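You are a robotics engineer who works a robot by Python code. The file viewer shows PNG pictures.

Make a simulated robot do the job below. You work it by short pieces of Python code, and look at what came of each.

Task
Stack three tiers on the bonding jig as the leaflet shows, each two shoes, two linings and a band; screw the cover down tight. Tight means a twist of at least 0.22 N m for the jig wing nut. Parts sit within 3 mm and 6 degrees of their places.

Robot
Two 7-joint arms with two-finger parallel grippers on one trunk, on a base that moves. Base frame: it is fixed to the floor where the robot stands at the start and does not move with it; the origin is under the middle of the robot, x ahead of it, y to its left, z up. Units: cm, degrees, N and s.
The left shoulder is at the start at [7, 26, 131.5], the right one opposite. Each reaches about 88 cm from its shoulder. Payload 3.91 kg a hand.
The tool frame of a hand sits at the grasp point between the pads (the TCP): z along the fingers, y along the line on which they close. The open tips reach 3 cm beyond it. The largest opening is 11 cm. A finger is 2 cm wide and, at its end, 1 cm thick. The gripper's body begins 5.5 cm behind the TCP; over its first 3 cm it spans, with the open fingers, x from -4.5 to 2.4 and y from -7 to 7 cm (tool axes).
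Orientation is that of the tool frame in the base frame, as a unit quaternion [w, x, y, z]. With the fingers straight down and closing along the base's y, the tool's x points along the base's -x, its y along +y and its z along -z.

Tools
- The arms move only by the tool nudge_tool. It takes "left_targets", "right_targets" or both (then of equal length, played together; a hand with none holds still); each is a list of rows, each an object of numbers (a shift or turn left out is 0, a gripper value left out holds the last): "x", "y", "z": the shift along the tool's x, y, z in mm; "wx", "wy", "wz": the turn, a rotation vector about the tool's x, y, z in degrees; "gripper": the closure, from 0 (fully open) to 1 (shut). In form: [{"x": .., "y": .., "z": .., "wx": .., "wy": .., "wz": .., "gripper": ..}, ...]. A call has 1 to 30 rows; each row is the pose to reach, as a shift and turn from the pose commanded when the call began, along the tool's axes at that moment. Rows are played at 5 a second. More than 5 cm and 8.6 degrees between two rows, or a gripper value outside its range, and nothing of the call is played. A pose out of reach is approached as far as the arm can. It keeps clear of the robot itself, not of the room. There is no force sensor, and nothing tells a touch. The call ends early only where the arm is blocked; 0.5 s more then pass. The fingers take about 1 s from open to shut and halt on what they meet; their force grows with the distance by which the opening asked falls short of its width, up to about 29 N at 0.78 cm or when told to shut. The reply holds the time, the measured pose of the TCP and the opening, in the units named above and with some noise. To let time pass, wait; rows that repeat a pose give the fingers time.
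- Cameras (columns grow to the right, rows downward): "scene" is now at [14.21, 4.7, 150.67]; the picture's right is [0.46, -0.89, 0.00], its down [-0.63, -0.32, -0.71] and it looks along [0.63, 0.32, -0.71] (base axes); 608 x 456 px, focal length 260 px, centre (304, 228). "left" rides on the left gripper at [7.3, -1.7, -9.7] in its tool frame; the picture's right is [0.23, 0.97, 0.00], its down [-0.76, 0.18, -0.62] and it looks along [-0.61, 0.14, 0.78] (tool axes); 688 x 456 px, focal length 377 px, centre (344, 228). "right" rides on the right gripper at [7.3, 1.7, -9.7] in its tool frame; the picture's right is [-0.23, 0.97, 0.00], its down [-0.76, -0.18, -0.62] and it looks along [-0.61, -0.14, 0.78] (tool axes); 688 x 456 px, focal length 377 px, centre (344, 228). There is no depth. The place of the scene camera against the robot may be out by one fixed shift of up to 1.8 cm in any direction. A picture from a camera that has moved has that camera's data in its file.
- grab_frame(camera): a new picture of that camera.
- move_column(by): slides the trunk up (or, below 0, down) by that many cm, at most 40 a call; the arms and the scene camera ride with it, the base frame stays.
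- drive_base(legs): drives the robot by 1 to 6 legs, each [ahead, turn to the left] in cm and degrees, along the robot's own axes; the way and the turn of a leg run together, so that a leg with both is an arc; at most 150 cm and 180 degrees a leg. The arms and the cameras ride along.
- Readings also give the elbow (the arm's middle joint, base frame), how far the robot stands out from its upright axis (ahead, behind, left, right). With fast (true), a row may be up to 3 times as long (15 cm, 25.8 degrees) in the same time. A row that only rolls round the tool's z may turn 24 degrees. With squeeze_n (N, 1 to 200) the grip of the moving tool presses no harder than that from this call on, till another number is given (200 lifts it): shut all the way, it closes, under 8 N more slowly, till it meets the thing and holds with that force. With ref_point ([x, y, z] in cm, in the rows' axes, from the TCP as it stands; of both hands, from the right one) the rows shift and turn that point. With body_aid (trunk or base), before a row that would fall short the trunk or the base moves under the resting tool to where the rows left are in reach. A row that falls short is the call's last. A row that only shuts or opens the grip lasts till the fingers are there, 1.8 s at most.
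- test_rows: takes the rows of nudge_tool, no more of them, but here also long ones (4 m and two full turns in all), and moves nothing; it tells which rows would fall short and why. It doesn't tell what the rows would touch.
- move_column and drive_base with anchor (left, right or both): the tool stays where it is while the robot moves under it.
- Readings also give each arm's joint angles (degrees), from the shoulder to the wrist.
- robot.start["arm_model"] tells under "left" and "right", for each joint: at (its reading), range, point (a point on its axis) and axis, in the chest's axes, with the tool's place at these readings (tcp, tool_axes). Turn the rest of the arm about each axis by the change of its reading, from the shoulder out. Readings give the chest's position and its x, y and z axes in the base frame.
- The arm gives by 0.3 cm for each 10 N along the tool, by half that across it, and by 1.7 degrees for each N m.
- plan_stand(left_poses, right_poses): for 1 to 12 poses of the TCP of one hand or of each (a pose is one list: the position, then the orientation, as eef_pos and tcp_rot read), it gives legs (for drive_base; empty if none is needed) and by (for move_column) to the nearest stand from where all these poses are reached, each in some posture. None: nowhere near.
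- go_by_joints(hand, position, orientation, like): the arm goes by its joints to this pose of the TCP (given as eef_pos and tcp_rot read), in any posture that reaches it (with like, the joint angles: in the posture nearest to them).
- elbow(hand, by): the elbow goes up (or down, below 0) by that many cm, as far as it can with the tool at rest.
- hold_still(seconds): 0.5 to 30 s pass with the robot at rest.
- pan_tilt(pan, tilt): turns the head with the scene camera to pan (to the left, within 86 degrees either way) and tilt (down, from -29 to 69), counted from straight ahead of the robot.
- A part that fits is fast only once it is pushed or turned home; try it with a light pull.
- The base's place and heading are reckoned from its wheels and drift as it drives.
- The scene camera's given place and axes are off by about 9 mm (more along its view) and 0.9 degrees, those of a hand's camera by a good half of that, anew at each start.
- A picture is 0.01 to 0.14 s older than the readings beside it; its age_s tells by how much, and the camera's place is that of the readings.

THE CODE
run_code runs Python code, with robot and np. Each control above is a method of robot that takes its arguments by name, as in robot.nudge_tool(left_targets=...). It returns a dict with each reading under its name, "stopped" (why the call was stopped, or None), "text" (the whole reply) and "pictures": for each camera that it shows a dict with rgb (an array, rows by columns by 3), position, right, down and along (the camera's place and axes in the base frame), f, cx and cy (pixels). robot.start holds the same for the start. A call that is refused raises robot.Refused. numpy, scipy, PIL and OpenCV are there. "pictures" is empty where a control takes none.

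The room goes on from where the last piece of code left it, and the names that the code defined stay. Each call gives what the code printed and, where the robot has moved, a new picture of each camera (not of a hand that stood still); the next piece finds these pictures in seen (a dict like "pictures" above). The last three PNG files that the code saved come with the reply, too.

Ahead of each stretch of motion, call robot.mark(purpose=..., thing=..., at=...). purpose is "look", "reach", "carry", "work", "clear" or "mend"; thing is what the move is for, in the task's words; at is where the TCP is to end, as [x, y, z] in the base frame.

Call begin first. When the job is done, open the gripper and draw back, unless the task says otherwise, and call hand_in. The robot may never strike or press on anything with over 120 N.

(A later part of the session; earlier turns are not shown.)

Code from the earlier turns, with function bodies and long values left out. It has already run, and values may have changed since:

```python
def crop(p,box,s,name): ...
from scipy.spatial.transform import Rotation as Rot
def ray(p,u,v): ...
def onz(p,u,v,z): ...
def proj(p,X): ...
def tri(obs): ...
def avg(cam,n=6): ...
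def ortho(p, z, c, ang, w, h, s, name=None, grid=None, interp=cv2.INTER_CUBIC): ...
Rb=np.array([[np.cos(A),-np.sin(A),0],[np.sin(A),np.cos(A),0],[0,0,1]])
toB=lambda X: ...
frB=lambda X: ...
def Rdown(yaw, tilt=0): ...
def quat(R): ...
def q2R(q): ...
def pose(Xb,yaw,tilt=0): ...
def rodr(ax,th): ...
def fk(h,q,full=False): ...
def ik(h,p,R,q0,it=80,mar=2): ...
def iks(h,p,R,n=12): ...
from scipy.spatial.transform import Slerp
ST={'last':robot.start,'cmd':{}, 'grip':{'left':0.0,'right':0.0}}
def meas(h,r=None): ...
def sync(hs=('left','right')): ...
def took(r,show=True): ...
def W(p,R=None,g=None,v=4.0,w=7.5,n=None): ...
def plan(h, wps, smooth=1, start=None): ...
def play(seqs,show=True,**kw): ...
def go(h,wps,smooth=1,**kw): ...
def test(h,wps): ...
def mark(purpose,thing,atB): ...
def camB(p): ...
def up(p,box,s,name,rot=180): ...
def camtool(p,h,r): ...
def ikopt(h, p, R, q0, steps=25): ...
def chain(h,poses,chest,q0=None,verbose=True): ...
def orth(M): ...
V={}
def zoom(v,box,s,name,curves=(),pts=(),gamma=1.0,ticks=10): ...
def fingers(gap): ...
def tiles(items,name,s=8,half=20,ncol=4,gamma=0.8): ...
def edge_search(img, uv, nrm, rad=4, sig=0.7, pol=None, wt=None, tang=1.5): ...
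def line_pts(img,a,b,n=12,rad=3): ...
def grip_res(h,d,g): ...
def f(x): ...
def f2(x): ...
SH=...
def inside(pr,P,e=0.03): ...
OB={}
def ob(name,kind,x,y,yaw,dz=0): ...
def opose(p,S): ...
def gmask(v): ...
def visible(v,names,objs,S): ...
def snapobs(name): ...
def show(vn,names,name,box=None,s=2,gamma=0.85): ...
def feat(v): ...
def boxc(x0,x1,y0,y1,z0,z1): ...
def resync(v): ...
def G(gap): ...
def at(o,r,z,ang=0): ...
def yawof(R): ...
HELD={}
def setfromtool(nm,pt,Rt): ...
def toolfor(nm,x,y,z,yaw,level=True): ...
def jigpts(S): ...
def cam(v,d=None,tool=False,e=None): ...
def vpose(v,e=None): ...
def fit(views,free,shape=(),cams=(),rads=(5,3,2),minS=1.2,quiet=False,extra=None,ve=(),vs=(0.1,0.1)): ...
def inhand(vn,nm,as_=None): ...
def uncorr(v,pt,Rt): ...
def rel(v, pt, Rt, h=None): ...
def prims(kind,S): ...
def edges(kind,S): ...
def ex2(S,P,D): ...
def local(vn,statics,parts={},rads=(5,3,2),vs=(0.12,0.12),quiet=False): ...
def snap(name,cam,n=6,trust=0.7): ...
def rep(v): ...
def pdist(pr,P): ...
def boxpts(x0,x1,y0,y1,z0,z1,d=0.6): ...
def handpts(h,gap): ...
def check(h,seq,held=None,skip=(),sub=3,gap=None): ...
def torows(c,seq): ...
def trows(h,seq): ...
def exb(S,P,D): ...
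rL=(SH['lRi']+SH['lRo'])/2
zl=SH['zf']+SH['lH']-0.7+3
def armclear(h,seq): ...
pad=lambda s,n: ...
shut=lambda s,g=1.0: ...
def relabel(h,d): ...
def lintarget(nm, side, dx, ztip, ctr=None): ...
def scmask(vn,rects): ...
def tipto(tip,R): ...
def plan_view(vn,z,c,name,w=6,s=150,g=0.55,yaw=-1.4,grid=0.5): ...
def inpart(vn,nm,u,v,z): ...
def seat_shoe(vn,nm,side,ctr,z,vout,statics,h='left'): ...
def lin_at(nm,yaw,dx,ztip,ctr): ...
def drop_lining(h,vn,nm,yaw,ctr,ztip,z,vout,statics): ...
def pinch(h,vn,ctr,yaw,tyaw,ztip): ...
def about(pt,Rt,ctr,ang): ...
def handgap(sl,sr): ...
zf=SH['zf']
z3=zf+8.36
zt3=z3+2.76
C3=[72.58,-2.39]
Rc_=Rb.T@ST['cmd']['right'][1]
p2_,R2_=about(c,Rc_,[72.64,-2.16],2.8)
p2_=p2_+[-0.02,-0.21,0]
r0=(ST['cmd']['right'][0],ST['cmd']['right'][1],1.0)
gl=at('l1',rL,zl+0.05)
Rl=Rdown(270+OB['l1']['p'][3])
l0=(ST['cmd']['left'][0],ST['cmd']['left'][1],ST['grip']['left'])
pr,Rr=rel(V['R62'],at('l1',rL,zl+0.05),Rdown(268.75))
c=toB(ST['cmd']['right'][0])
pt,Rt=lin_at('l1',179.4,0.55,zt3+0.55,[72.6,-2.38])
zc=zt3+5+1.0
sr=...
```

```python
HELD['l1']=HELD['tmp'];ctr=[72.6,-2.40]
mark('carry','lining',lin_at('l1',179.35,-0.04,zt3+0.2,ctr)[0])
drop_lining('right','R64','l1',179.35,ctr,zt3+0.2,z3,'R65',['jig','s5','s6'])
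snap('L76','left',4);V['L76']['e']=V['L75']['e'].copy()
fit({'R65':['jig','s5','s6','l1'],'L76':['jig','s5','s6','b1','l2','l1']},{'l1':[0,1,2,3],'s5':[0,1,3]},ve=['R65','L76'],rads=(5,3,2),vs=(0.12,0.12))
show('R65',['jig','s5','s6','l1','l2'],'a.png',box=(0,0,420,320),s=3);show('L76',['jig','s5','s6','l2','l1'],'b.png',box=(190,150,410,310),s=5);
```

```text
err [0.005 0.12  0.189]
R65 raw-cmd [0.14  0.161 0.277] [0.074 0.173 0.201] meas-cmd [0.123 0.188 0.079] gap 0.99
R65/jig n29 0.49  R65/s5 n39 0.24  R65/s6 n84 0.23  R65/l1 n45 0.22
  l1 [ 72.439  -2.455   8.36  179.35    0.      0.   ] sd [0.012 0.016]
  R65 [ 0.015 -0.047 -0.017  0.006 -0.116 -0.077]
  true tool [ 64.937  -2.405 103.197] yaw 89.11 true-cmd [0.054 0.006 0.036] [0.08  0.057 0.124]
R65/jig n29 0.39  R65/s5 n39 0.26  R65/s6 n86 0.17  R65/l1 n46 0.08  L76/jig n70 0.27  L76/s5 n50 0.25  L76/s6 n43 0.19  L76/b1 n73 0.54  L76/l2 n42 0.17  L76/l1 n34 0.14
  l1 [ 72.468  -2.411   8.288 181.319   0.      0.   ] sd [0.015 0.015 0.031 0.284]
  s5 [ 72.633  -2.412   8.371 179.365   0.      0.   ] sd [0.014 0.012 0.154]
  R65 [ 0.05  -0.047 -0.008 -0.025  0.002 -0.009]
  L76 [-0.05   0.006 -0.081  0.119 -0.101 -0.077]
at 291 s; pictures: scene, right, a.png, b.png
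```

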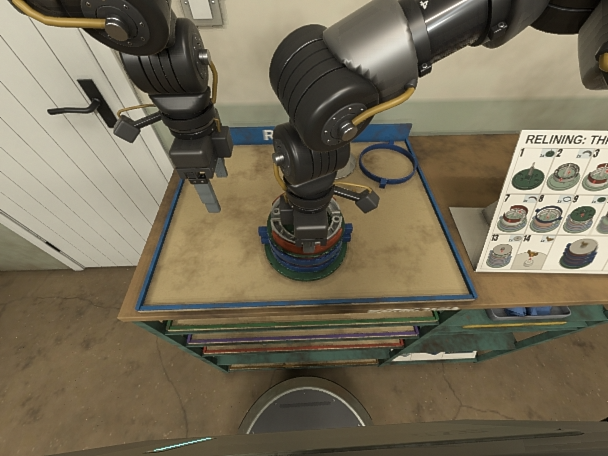

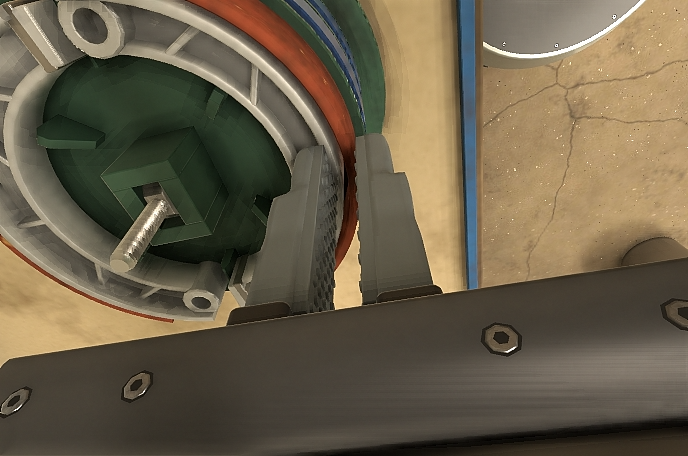

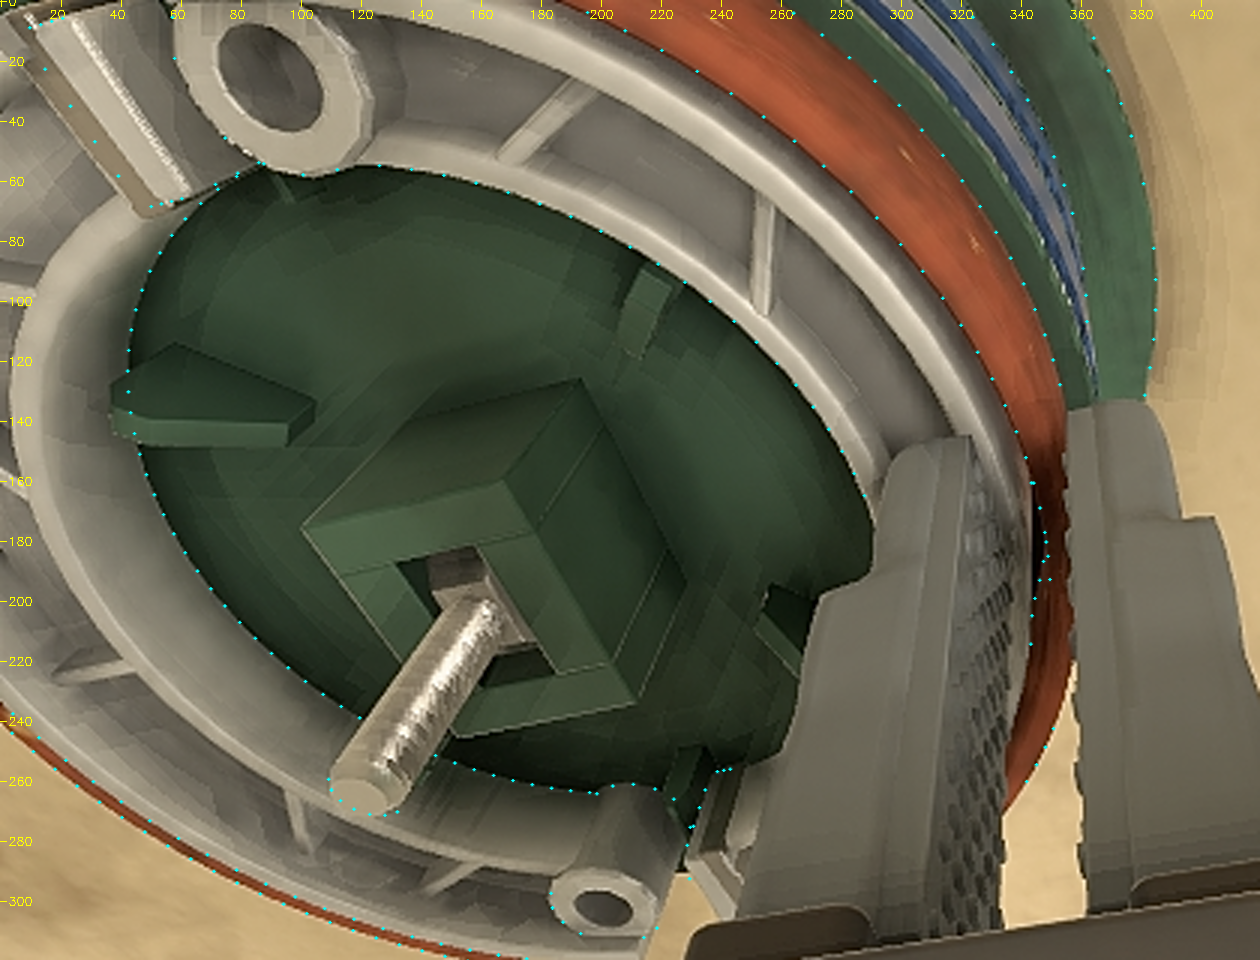

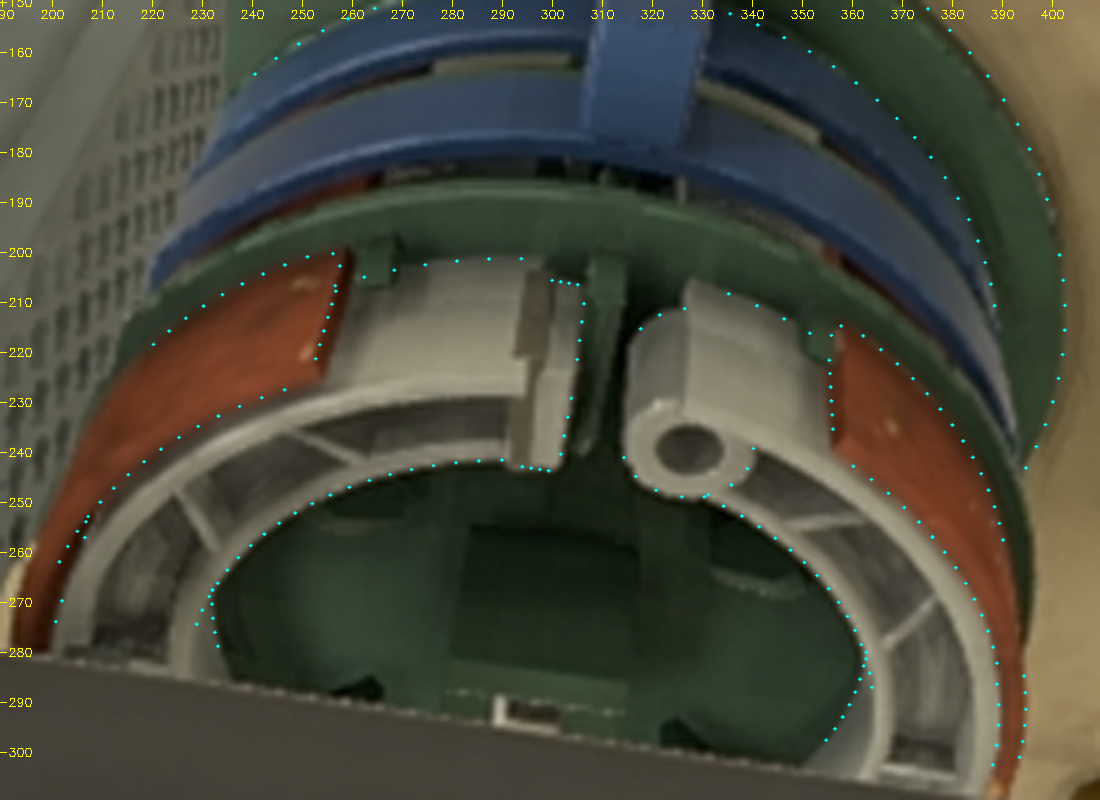

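```python
OB['l1']['p'][2:4]=[8.36,179.4]
pt,Rt=pinch('right','R65',[72.55,-2.41],179.35,89.35,zt3-1.7)
rep(snap('R66','right',1));snap('L77','left',2)
```

```text
rows 6 fing-s5 0.15@1; fing-l1 0.39@1; fing-p2 1.06@6
pinch gap 2.64
R66 raw-cmd [0.179 0.226 0.267] [ 0.002  0.065 -0.132] meas-cmd [ 0.068  0.312 -0.011] gap 2.64
at 299 s; pictures: scene, right
```

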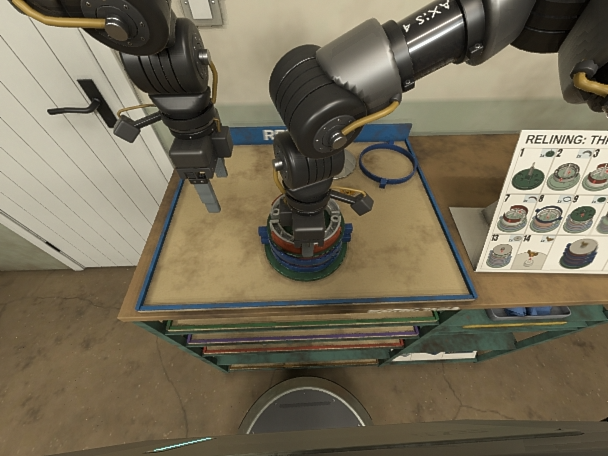

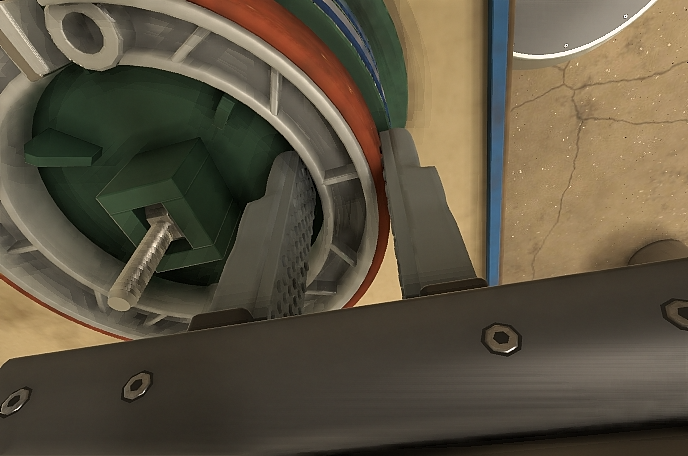

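```python
V['L77']['e']=V['L76']['e'].copy();V['R66']['e']=np.zeros(6);OB['l1']['p'][0]=72.64
fit({'R66':['jig','s5','s6','l1'],'L77':['jig','s5','s6','b1','l2','l1']},{'l1':[0,1,3],'s5':[0,1,3],'s6':[0,1,3]},ve=['R66','L77'],rads=(5,3,2),vs=(0.12,0.12))
show('R66',['jig','s5','s6','l1','l2'],'a.png',box=(0,0,420,320),s=3);show('L77',['jig','s5','s6','l2','l1'],'b.png',box=(190,150,410,310),s=5);
```

```text
R66/jig n23 0.33  R66/s5 n40 0.14  R66/s6 n53 0.13  R66/l1 n46 0.17  L77/jig n70 0.24  L77/s5 n51 0.32  L77/s6 n42 0.23  L77/b1 n72 0.54  L77/l2 n43 0.53  L77/l1 n32 0.11
  l1 [ 72.546  -2.186   8.36  181.162   0.      0.   ] sd [0.015 0.022 0.249]
  s5 [ 72.481  -2.188   8.371 181.482   0.      0.   ] sd [0.015 0.021 0.219]
  s6 [72.615 -2.315  8.37  -0.624  0.     0.   ] sd [0.018 0.022 0.356]
  R66 [-0.014  0.009 -0.051  0.015 -0.019  0.026]
  L77 [-0.045 -0.048 -0.067  0.214 -0.128 -0.089]
at 299 s; pictures: a.png, b.png
```

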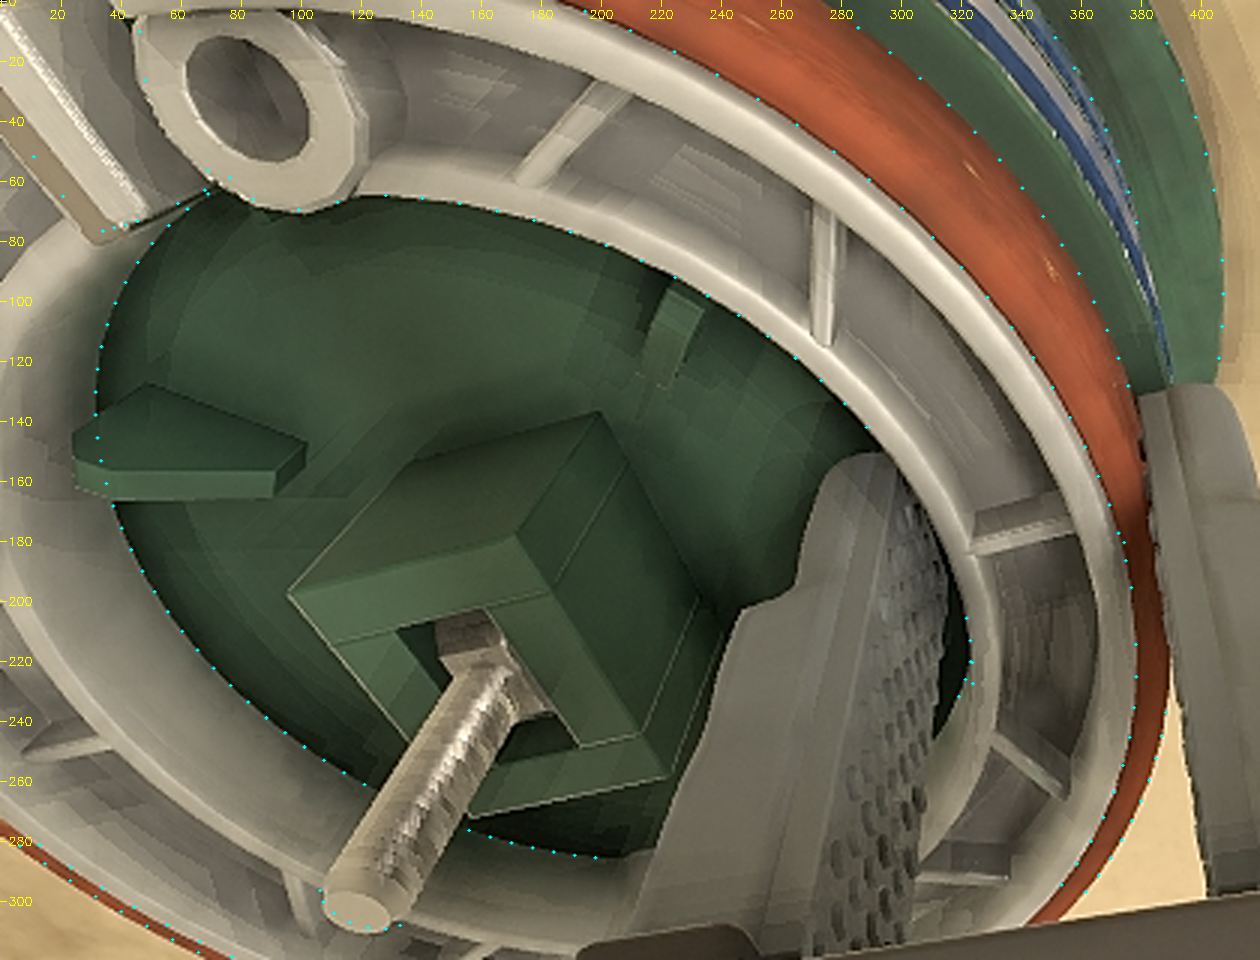

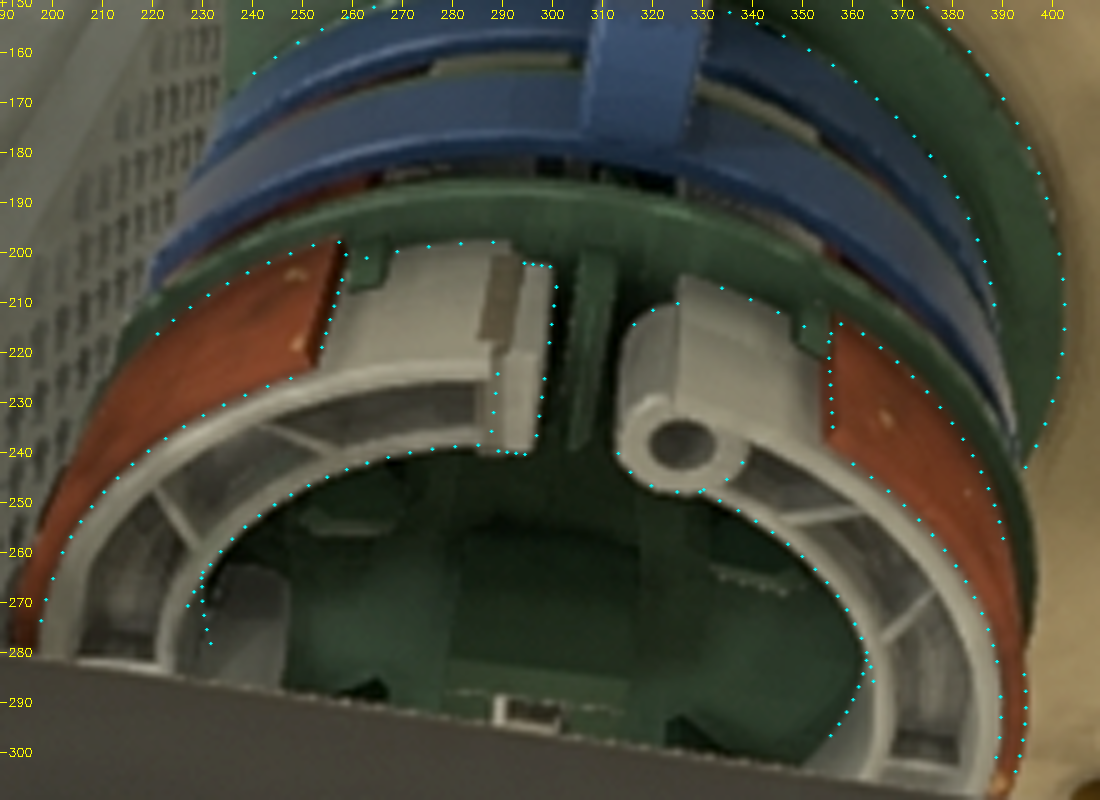

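```python
c=toB(ST['cmd']['right'][0]);Rc_=Rb.T@ST['cmd']['right'][1]
p2_,R2_=about(c,Rc_,[72.5,-2.19],-2.6);p2_=p2_+[0.09,-0.17,0]
mark('work','shoe and lining',p2_)
go('right',[W(p2_,R2_,n=3),W(None,n=1)],smooth=0,show=False)
mark('clear','lining',p2_)
go('right',[W(None,None,G(3.8),n=2)],smooth=0,show=False)
rep(snap('R67','right',2));snap('L78','left',3)
```

```text
R67 raw-cmd [0.12  0.261 0.279] [-0.041  0.13  -0.012] meas-cmd [0.109 0.163 0.069] gap 3.72
at 307 s; pictures: scene, right
```

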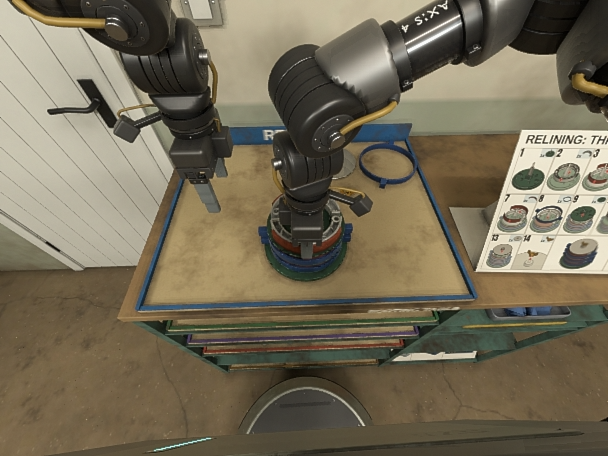

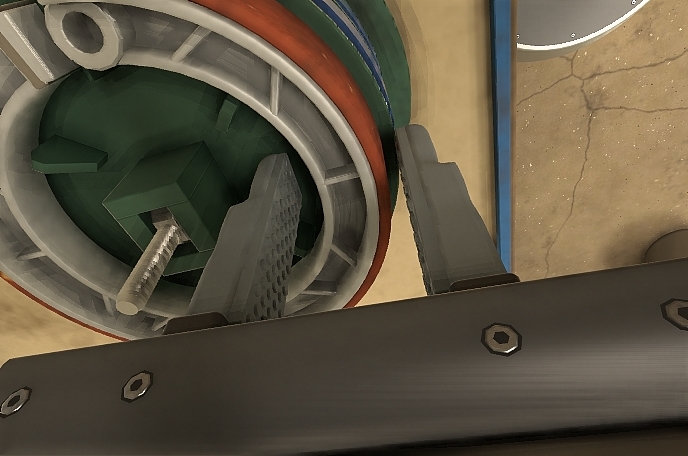

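```python
V['L78']['e']=V['L76']['e'].copy();V['R67']['e']=V['R66']['e'].copy();OB['l1']['p'][:4]=[72.63,-2.36,8.36,178.7];OB['s5']['p'][:4]=[72.57,-2.36,8.37,178.9]
fit({'R67':['jig','s5','s6','l1'],'L78':['jig','s5','s6','b1','l2','l1']},{'l1':[0,1,3],'s5':[0,1,3],'s6':[0,1,3],'l2':[0,1]},ve=['R67','L78'],rads=(4,3,2),vs=(0.12,0.12))
plan_view('R67',z3+SH['hH'],C3,'a.png',w=5,s=160,grid=0.5);show('L78',['jig','s5','s6','l2','l1'],'b.png',box=(190,150,410,310),s=5);
```

```text
R67/jig n21 0.34  R67/s5 n53 0.14  R67/s6 n53 0.18  R67/l1 n54 0.21  L78/jig n70 0.25  L78/s5 n49 0.23  L78/s6 n42 0.19  L78/b1 n73 0.37  L78/l2 n43 0.15  L78/l1 n35 0.10
  l1 [ 72.676  -2.35    8.36  180.402   0.      0.   ] sd [0.015 0.023 0.25 ]
  s5 [ 72.629  -2.361   8.37  179.607   0.      0.   ] sd [0.015 0.022 0.17 ]
  s6 [72.657 -2.295  8.37  -1.614  0.     0.   ] sd [0.019 0.022 0.306]
  l2 [72.617 -2.249  8.36   0.2    0.     0.   ] sd [0.031 0.043]
  R67 [ 0.07   0.017 -0.069 -0.012 -0.     0.01 ]
  L78 [-0.006  0.006 -0.091  0.066  0.003 -0.057]
at 307 s; pictures: a.png, b.png
```

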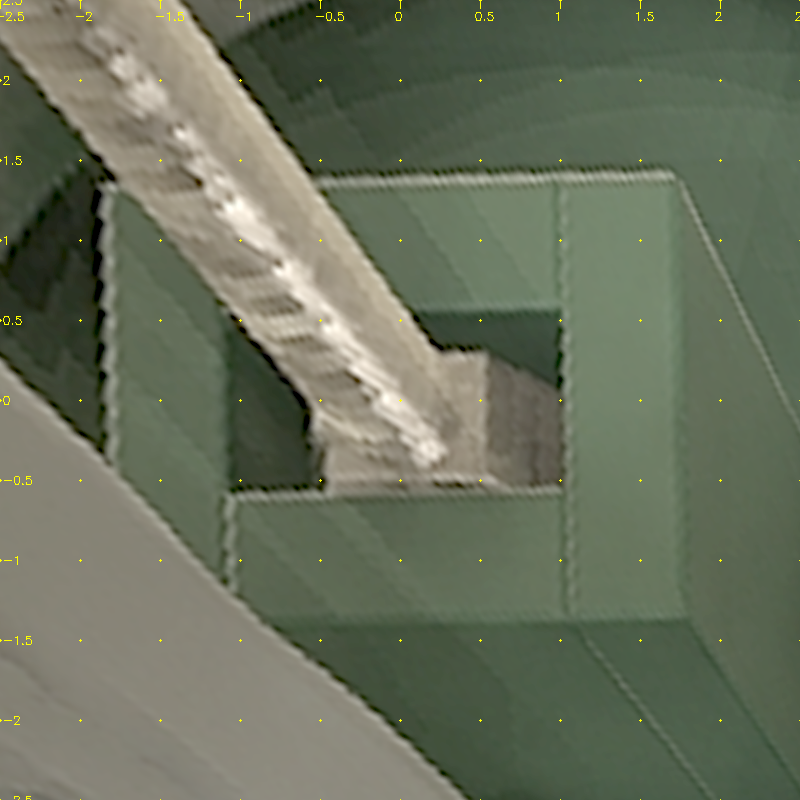

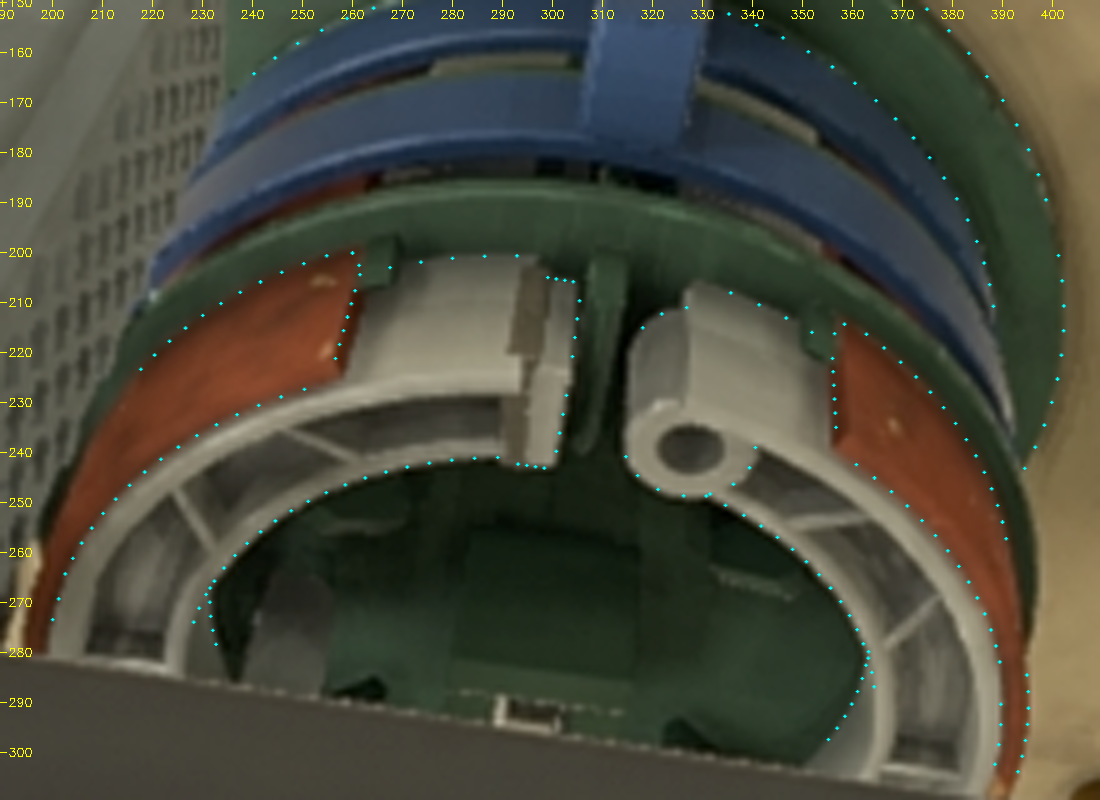

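```python
c=toB(ST['cmd']['right'][0]);g_=at('b3',9.47,zf+0.3+3,90);Rg=Rdown(OB['b3']['p'][3]-90);print(g_)
sr=plan('right',[W(c+[0,0,2.0],None,v=2.2),W(c+[0,-0.8,3.8],None),W([70,-12,105],Rdown(60)),W([g_[0]-2.5,g_[1]+1.0,g_[2]+6],Rdown(-14),G(3.4)),W(g_+[0,0,2.6],Rg,G(3.4),v=2)],smooth=1.5)
check('right',sr);armclear('right',sr)
if trows('right',sr+plan('right',[W(g_)],start=sr[-1])):
    mark('reach','band',g_);play({'right':sr})
    rep(snap('R68','right',4));V['R68']['e']=np.zeros(6);fit({'R68':['b3']},{'b3':[0,1,3]},ve=['R68'],rads=(6,3,2),vs=(0.1,0.1));show('R68',['b3','cov'],'a.png');snap('S49','scene',8)
    zoom(V['S49'],(250,170,360,290),7,'b.png',gamma=0.7)
```

```text
[ 90.593 -25.217  92.216]
rows 19 fing-l1 0.56@2; fing-s5 0.66@1; fing-b3 1.17@19; fing-p2 1.30@1
arm axis to leaflet 13.0 q [  97.   15. -119.   55.  -70.   21.  153.] margin 14
every row is in reach
t 311.3 stopped None
  left B [ 72.984  13.754 110.44 ] gap 7.61 err [-0.016  0.254  0.04 ] [ 0.122 -0.194 -0.012] q [122.7, 18.9, -114.0, 110.8, -67.3, 24.2, 89.0]
  right B [ 90.839 -25.064  94.75 ] gap 3.45 err [ 0.246  0.153 -0.066] [-0.019  0.255  0.238] q [97.6, 13.5, -123.1, 54.7, -67.8, 23.9, 154.0]
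  chest [ 24.603  -0.38  124.6  ]
R68 raw-cmd [0.209 0.087 0.261] [0.014 0.116 0.192] meas-cmd [ 0.246  0.153 -0.066] gap 3.45
R68/b3 n53 0.47
  b3 [ 99.342 -28.785   0.     68.36    0.      0.   ] sd [0.108 0.102 0.237]
  R68 [ 0.    -0.     0.063  0.002  0.022  0.   ]
at 311 s; pictures: scene, right, a.png, b.png
```

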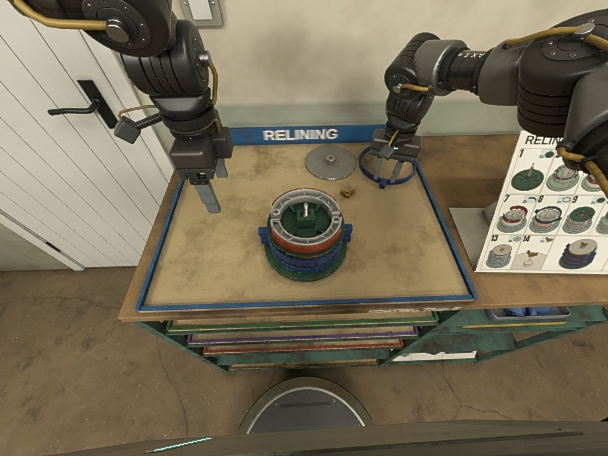

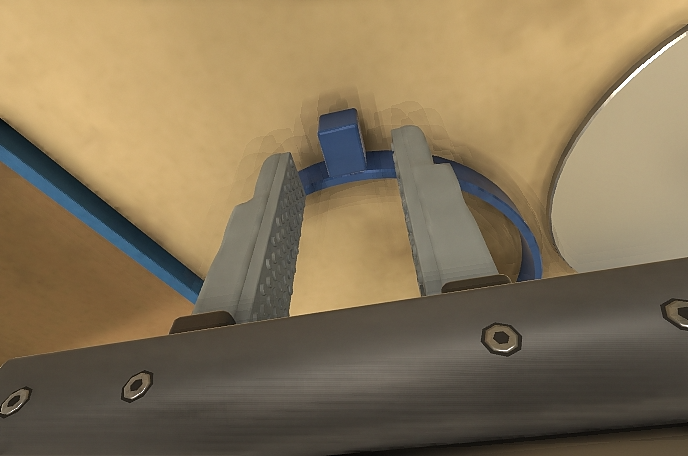

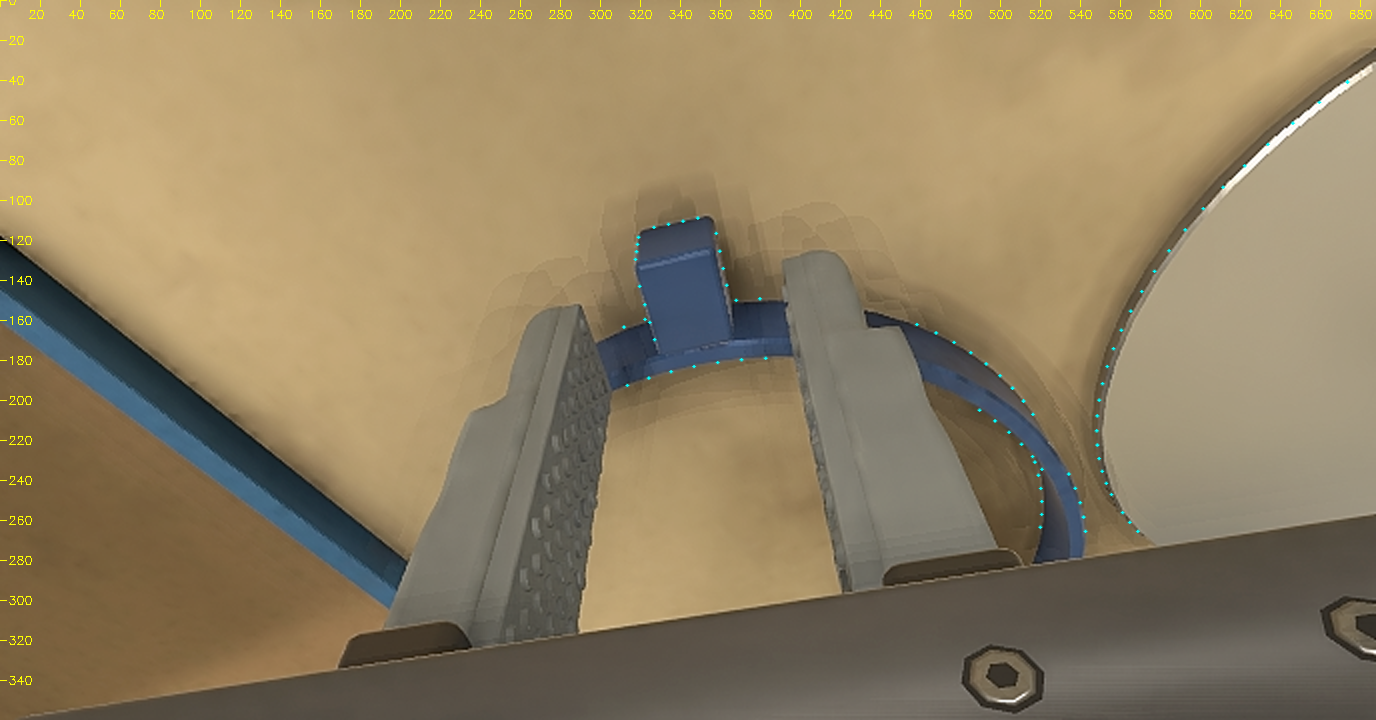

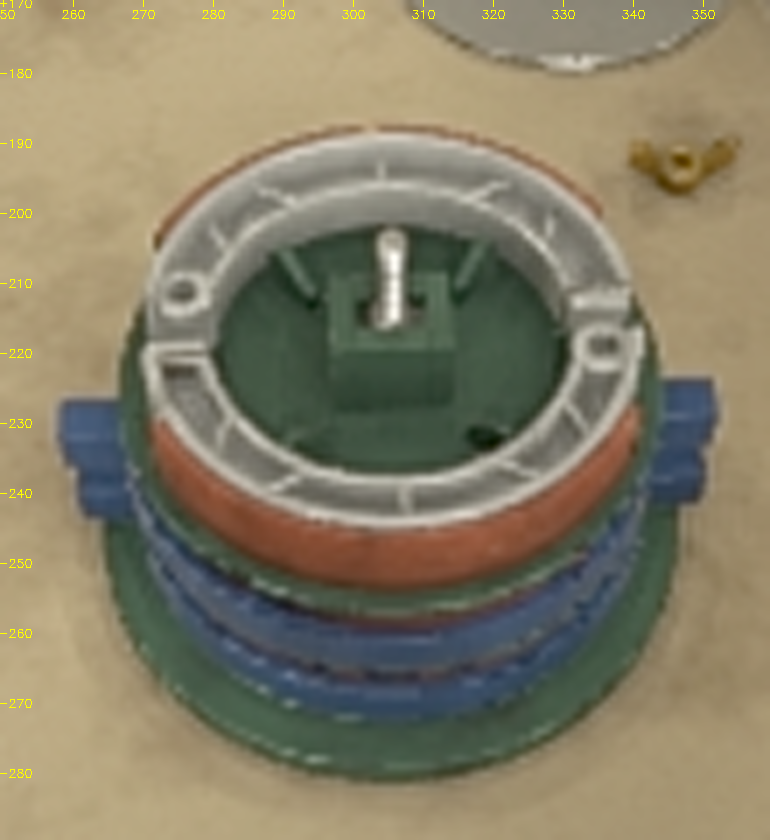

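```python
pt,Rt=rel(V['R68'],at('b3',9.47,zf+0.27+3,90),Rdown(68.7-90))
sr=plan('right',[W(pt,Rt,G(3.0),v=1.2)],smooth=0.6);check('right',sr)
mark('reach','band',pt);play({'right':shut(sr)},show=False)
rep(snap('R69','right',2));V['R69']['e']=V['R68']['e'].copy();OB['b3']['p'][3]=yawof(vpose(V['R69'])[1])+90.1
fit({'R69':['b3']},{'b3':[0,1]},ve=['R69'],rads=(5,3,2),vs=(0.1,0.1));inhand('R69','b3');print(HELD['b3'][1])
assert 1.4<ST['last']['right_finger_gap']<1.7
c=toB(ST['cmd']['right'][0]);CB=[72.64,-2.31]
pt,Rt=toolfor('b3',CB[0]-0.12,CB[1]-0.1,zt3+0.7,179.0);print(pt,yawof(Rt))
Rt=Rot.from_rotvec(np.radians([0.5,0,0])).as_matrix()@Rt
sr=plan('right',[W(c+[0,0,2.2],None,v=2),W(c+[-1.5,0.5,8],Rdown(-5)),W([80,-19.5,107.9],Rdown(55)),W([pt[0]+0.5,pt[1]-0.5,107.9],Rt),W(pt+[0,0,2],v=2.5),W(pt,v=1.5)],smooth=1.5)
check('right',sr,'b3');armclear('right',sr);handgap([l0],sr)
if trows('right',sr):
    mark('carry','band',pt);play({'right':sr})
    rep(snap('R70','right',5));snap('L79','left',5);V['L79']['e']=V['L78']['e'].copy();snap('S50','scene',8)
    setfromtool('b3',*vpose(V['R70']));print(OB['b3']['p']);scmask('S50',[(328,80,420,218)])
    fit({'R70':['jig','b1','s5','l1','b3'],'L79':['jig','b1','s5','s6','l1','l2','b3'],'S50':['jig','b1','b3','s5','s6']},{'b3':[0,1,2,3,4,5]},ve=['R70','L79'],rads=(5,3,2),vs=(0.12,0.12))
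    inhand('R70','b3','tmp')
    show('R70',['b3','s5','s6','l1','l2','jig','b1','b2'],'a.png',box=(200,40,580,330),s=3);show('L79',['b3','s5','s6','l1','l2','jig','b1'],'b.png',box=(190,130,420,310),s=5);show('S50',['b3','jig','b1','s5','s6'],'c.png',box=(250,170,360,290),s=8)
```

```text
rows 3 fing-floor 0.17@3; fing-b3 0.26@2
R69 raw-cmd [0.279 0.166 0.199] [-0.027 -0.042 -0.145] meas-cmd [0.148 0.165 0.116] gap 1.58
R69/b3 n30 0.41
  b3 [ 99.421 -28.751   0.     68.463   0.      0.   ] sd [0.107 0.103]
  R69 [ 0.    -0.     0.089  0.023  0.001 -0.   ]
in hand b3 [-9.529  0.047  3.343]
[[ 0.002  1.    -0.003]
 [ 1.    -0.002  0.001]
 [ 0.001 -0.003 -1.   ]]
[ 72.386 -11.949 104.05 ] 88.89953327237679
rows 20 held-floor 0.07@1; fing-floor 0.39@1; held-l2 0.83@20; held-l1 0.84@20; held-s6 0.89@20; held-s5 0.93@20; held-cov 1.05@1; held-jigpost 1.30@15; held-back 1.34@3
arm axis to leaflet 11.8 q [ 119.   14. -121.  111.  -57.   18.   96.] margin 26
hand gap (16.1, 17)
every row is in reach
t 317.6 stopped None
  left B [ 73.02  13.76 110.41] gap 7.61 err [0.02 0.26 0.01] [ 0.122 -0.194 -0.012] q [122.9, 18.9, -114.0, 110.7, -67.4, 24.3, 89.0]
  right B [ 72.354 -11.657 104.02 ] gap 1.58 err [-0.032  0.292 -0.03 ] [-0.359 -0.114  0.101] q [116.6, 14.1, -117.2, 110.7, -61.9, 17.1, 95.6]
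  chest [ 24.526  -0.258 124.44 ]
R70 raw-cmd [0.08  0.005 0.29 ] [-0.292 -0.077 -0.021] meas-cmd [-0.032  0.292 -0.03 ] gap 1.58
[ 72.535  -2.354  11.894 178.979   0.208  -0.077]
R70/jig n67 0.11  R70/b1 n61 0.54  R70/s5 n21 0.18  R70/l1 n22 0.13  R70/b3 n31 0.54  L79/jig n70 0.28  L79/b1 n73 0.41  L79/s5 n41 0.20  L79/s6 n38 0.21  L79/l1 n20 0.23  L79/l2 n25 0.27  L79/b3 n82 0.45  S50/jig n100 0.12  S50/b1 n97 0.17  S50/b3 n169 0.37  S50/s5 n52 0.21  S50/s6 n82 0.18
  b3 [ 72.614  -2.322  11.56  179.135  -0.958  -0.318] sd [0.019 0.022 0.021 0.159 0.211 0.212]
  R70 [-0.004  0.015 -0.082 -0.085 -0.009  0.065]
  L79 [-0.028 -0.015 -0.07   0.104  0.041 -0.061]
in hand b3 [-9.551 -0.047  3.58 ]
at 318 s; pictures: scene, right, a.png, b.png, c.png
```

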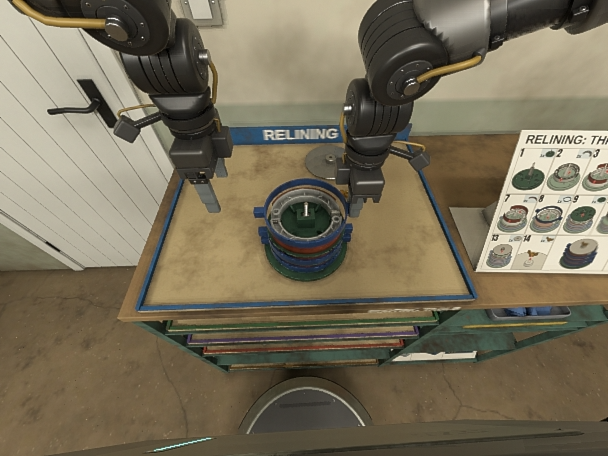

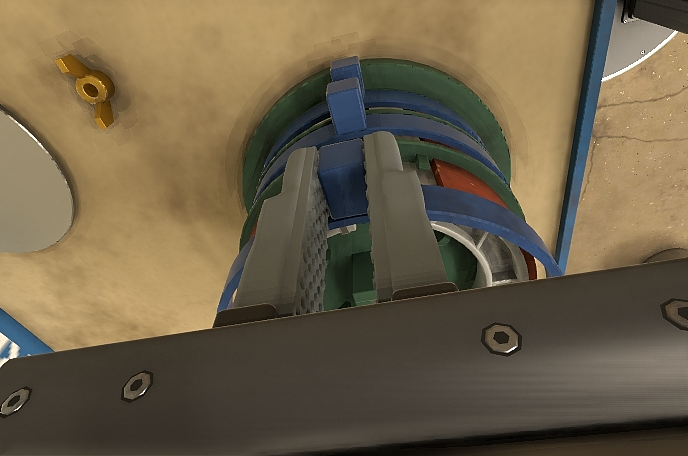

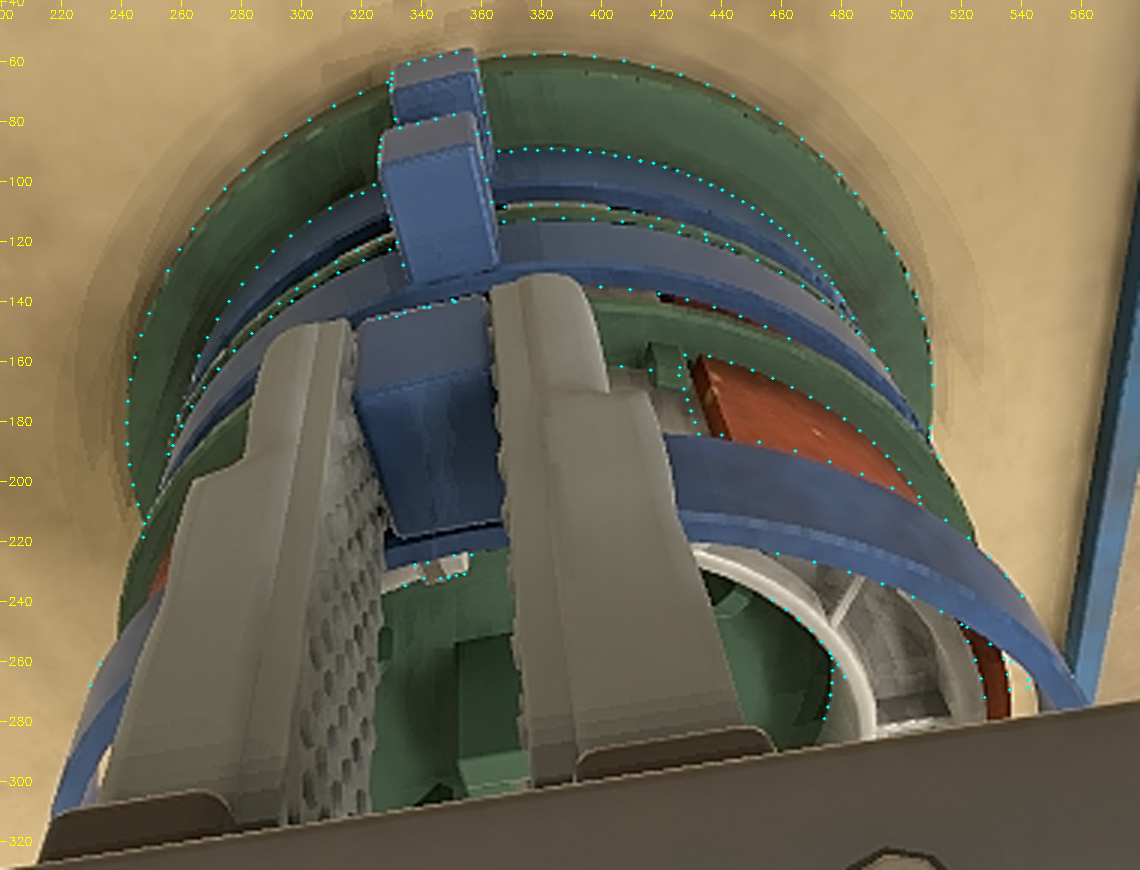

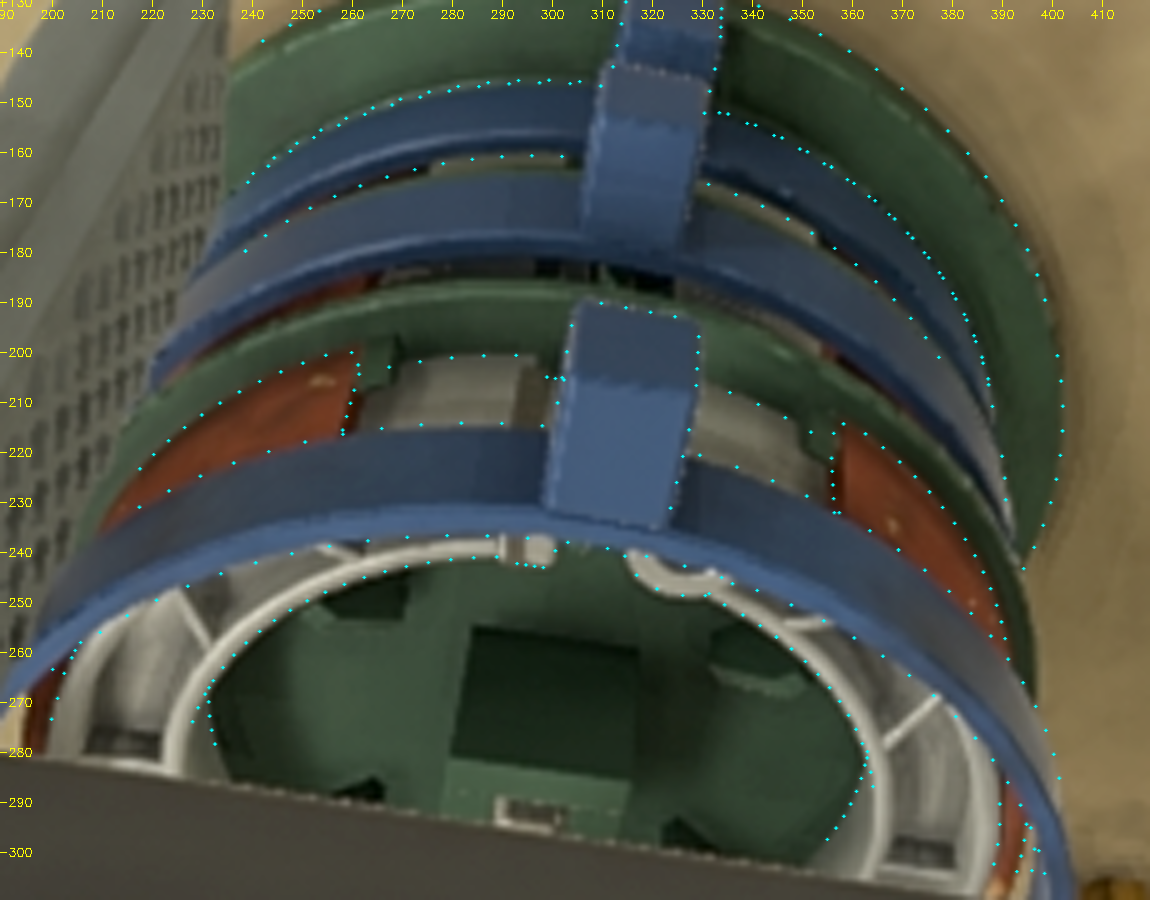

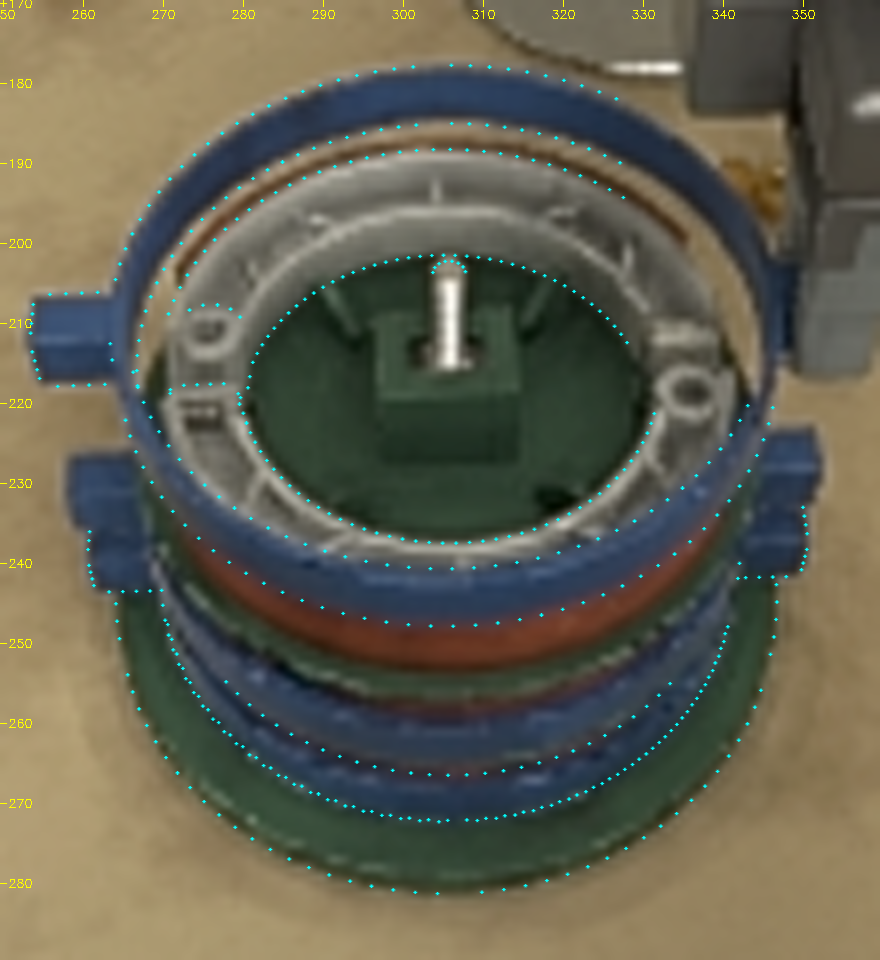

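```python
HELD['b3']=HELD['tmp']
pt,Rt=rel(V['R70'],*toolfor('b3',72.65,-2.28,z3,179.0));Rt=Slerp([0,1],Rot.from_matrix([V['R70']['cmd'][1],Rt]))(0.7).as_matrix()
c=toB(ST['cmd']['right'][0]);print(c,pt);mark('carry','band',pt)
go('right',[W([pt[0],pt[1],c[2]-0.15],Rt,n=1.2),W(pt+[0,0,1.8],v=0.4)],smooth=0.6,show=False)
print('err',toB(meas('right')[0]-ST['cmd']['right'][0]))
rep(snap('R71','right',3));snap('L80','left',4);V['L80']['e']=V['L79']['e'].copy();V['R71']['e']=V['R70']['e'].copy()
setfromtool('b3',*vpose(V['R71']));print(OB['b3']['p'])
fit({'R71':['jig','b1','b3'],'L80':['jig','b1','s5','s6','b3']},{'b3':[0,1,2,3,4,5]},ve=['R71','L80'],rads=(4,3,2),vs=(0.12,0.12))
show('L80',['b3','s5','s6','l1','l2','jig','b1'],'b.png',box=(190,130,420,310),s=5);
```

```text
[ 72.386 -11.949 104.05 ] [ 72.419 -11.964 100.69 ]
err [0.095 0.148 0.02 ]
R71 raw-cmd [0.173 0.11  0.232] [-0.209  0.176  0.06 ] meas-cmd [0.095 0.148 0.02 ] gap 1.58
[ 72.653  -2.297  10.124 179.121  -0.205   0.158]
R71/jig n68 0.14  R71/b1 n62 0.61  R71/b3 n32 0.33  L80/jig n70 0.26  L80/b1 n72 0.40  L80/s5 n43 0.25  L80/s6 n40 0.17  L80/b3 n88 0.43
  b3 [ 72.701  -2.453  10.245 179.099  -0.837   0.176] sd [0.025 0.04  0.027 0.181 0.362 0.3  ]
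  R71 [ 0.028 -0.037  0.019 -0.054  0.022  0.058]
  L80 [-0.015 -0.006 -0.082  0.049  0.058 -0.049]
at 319 s; pictures: scene, right, b.png
```

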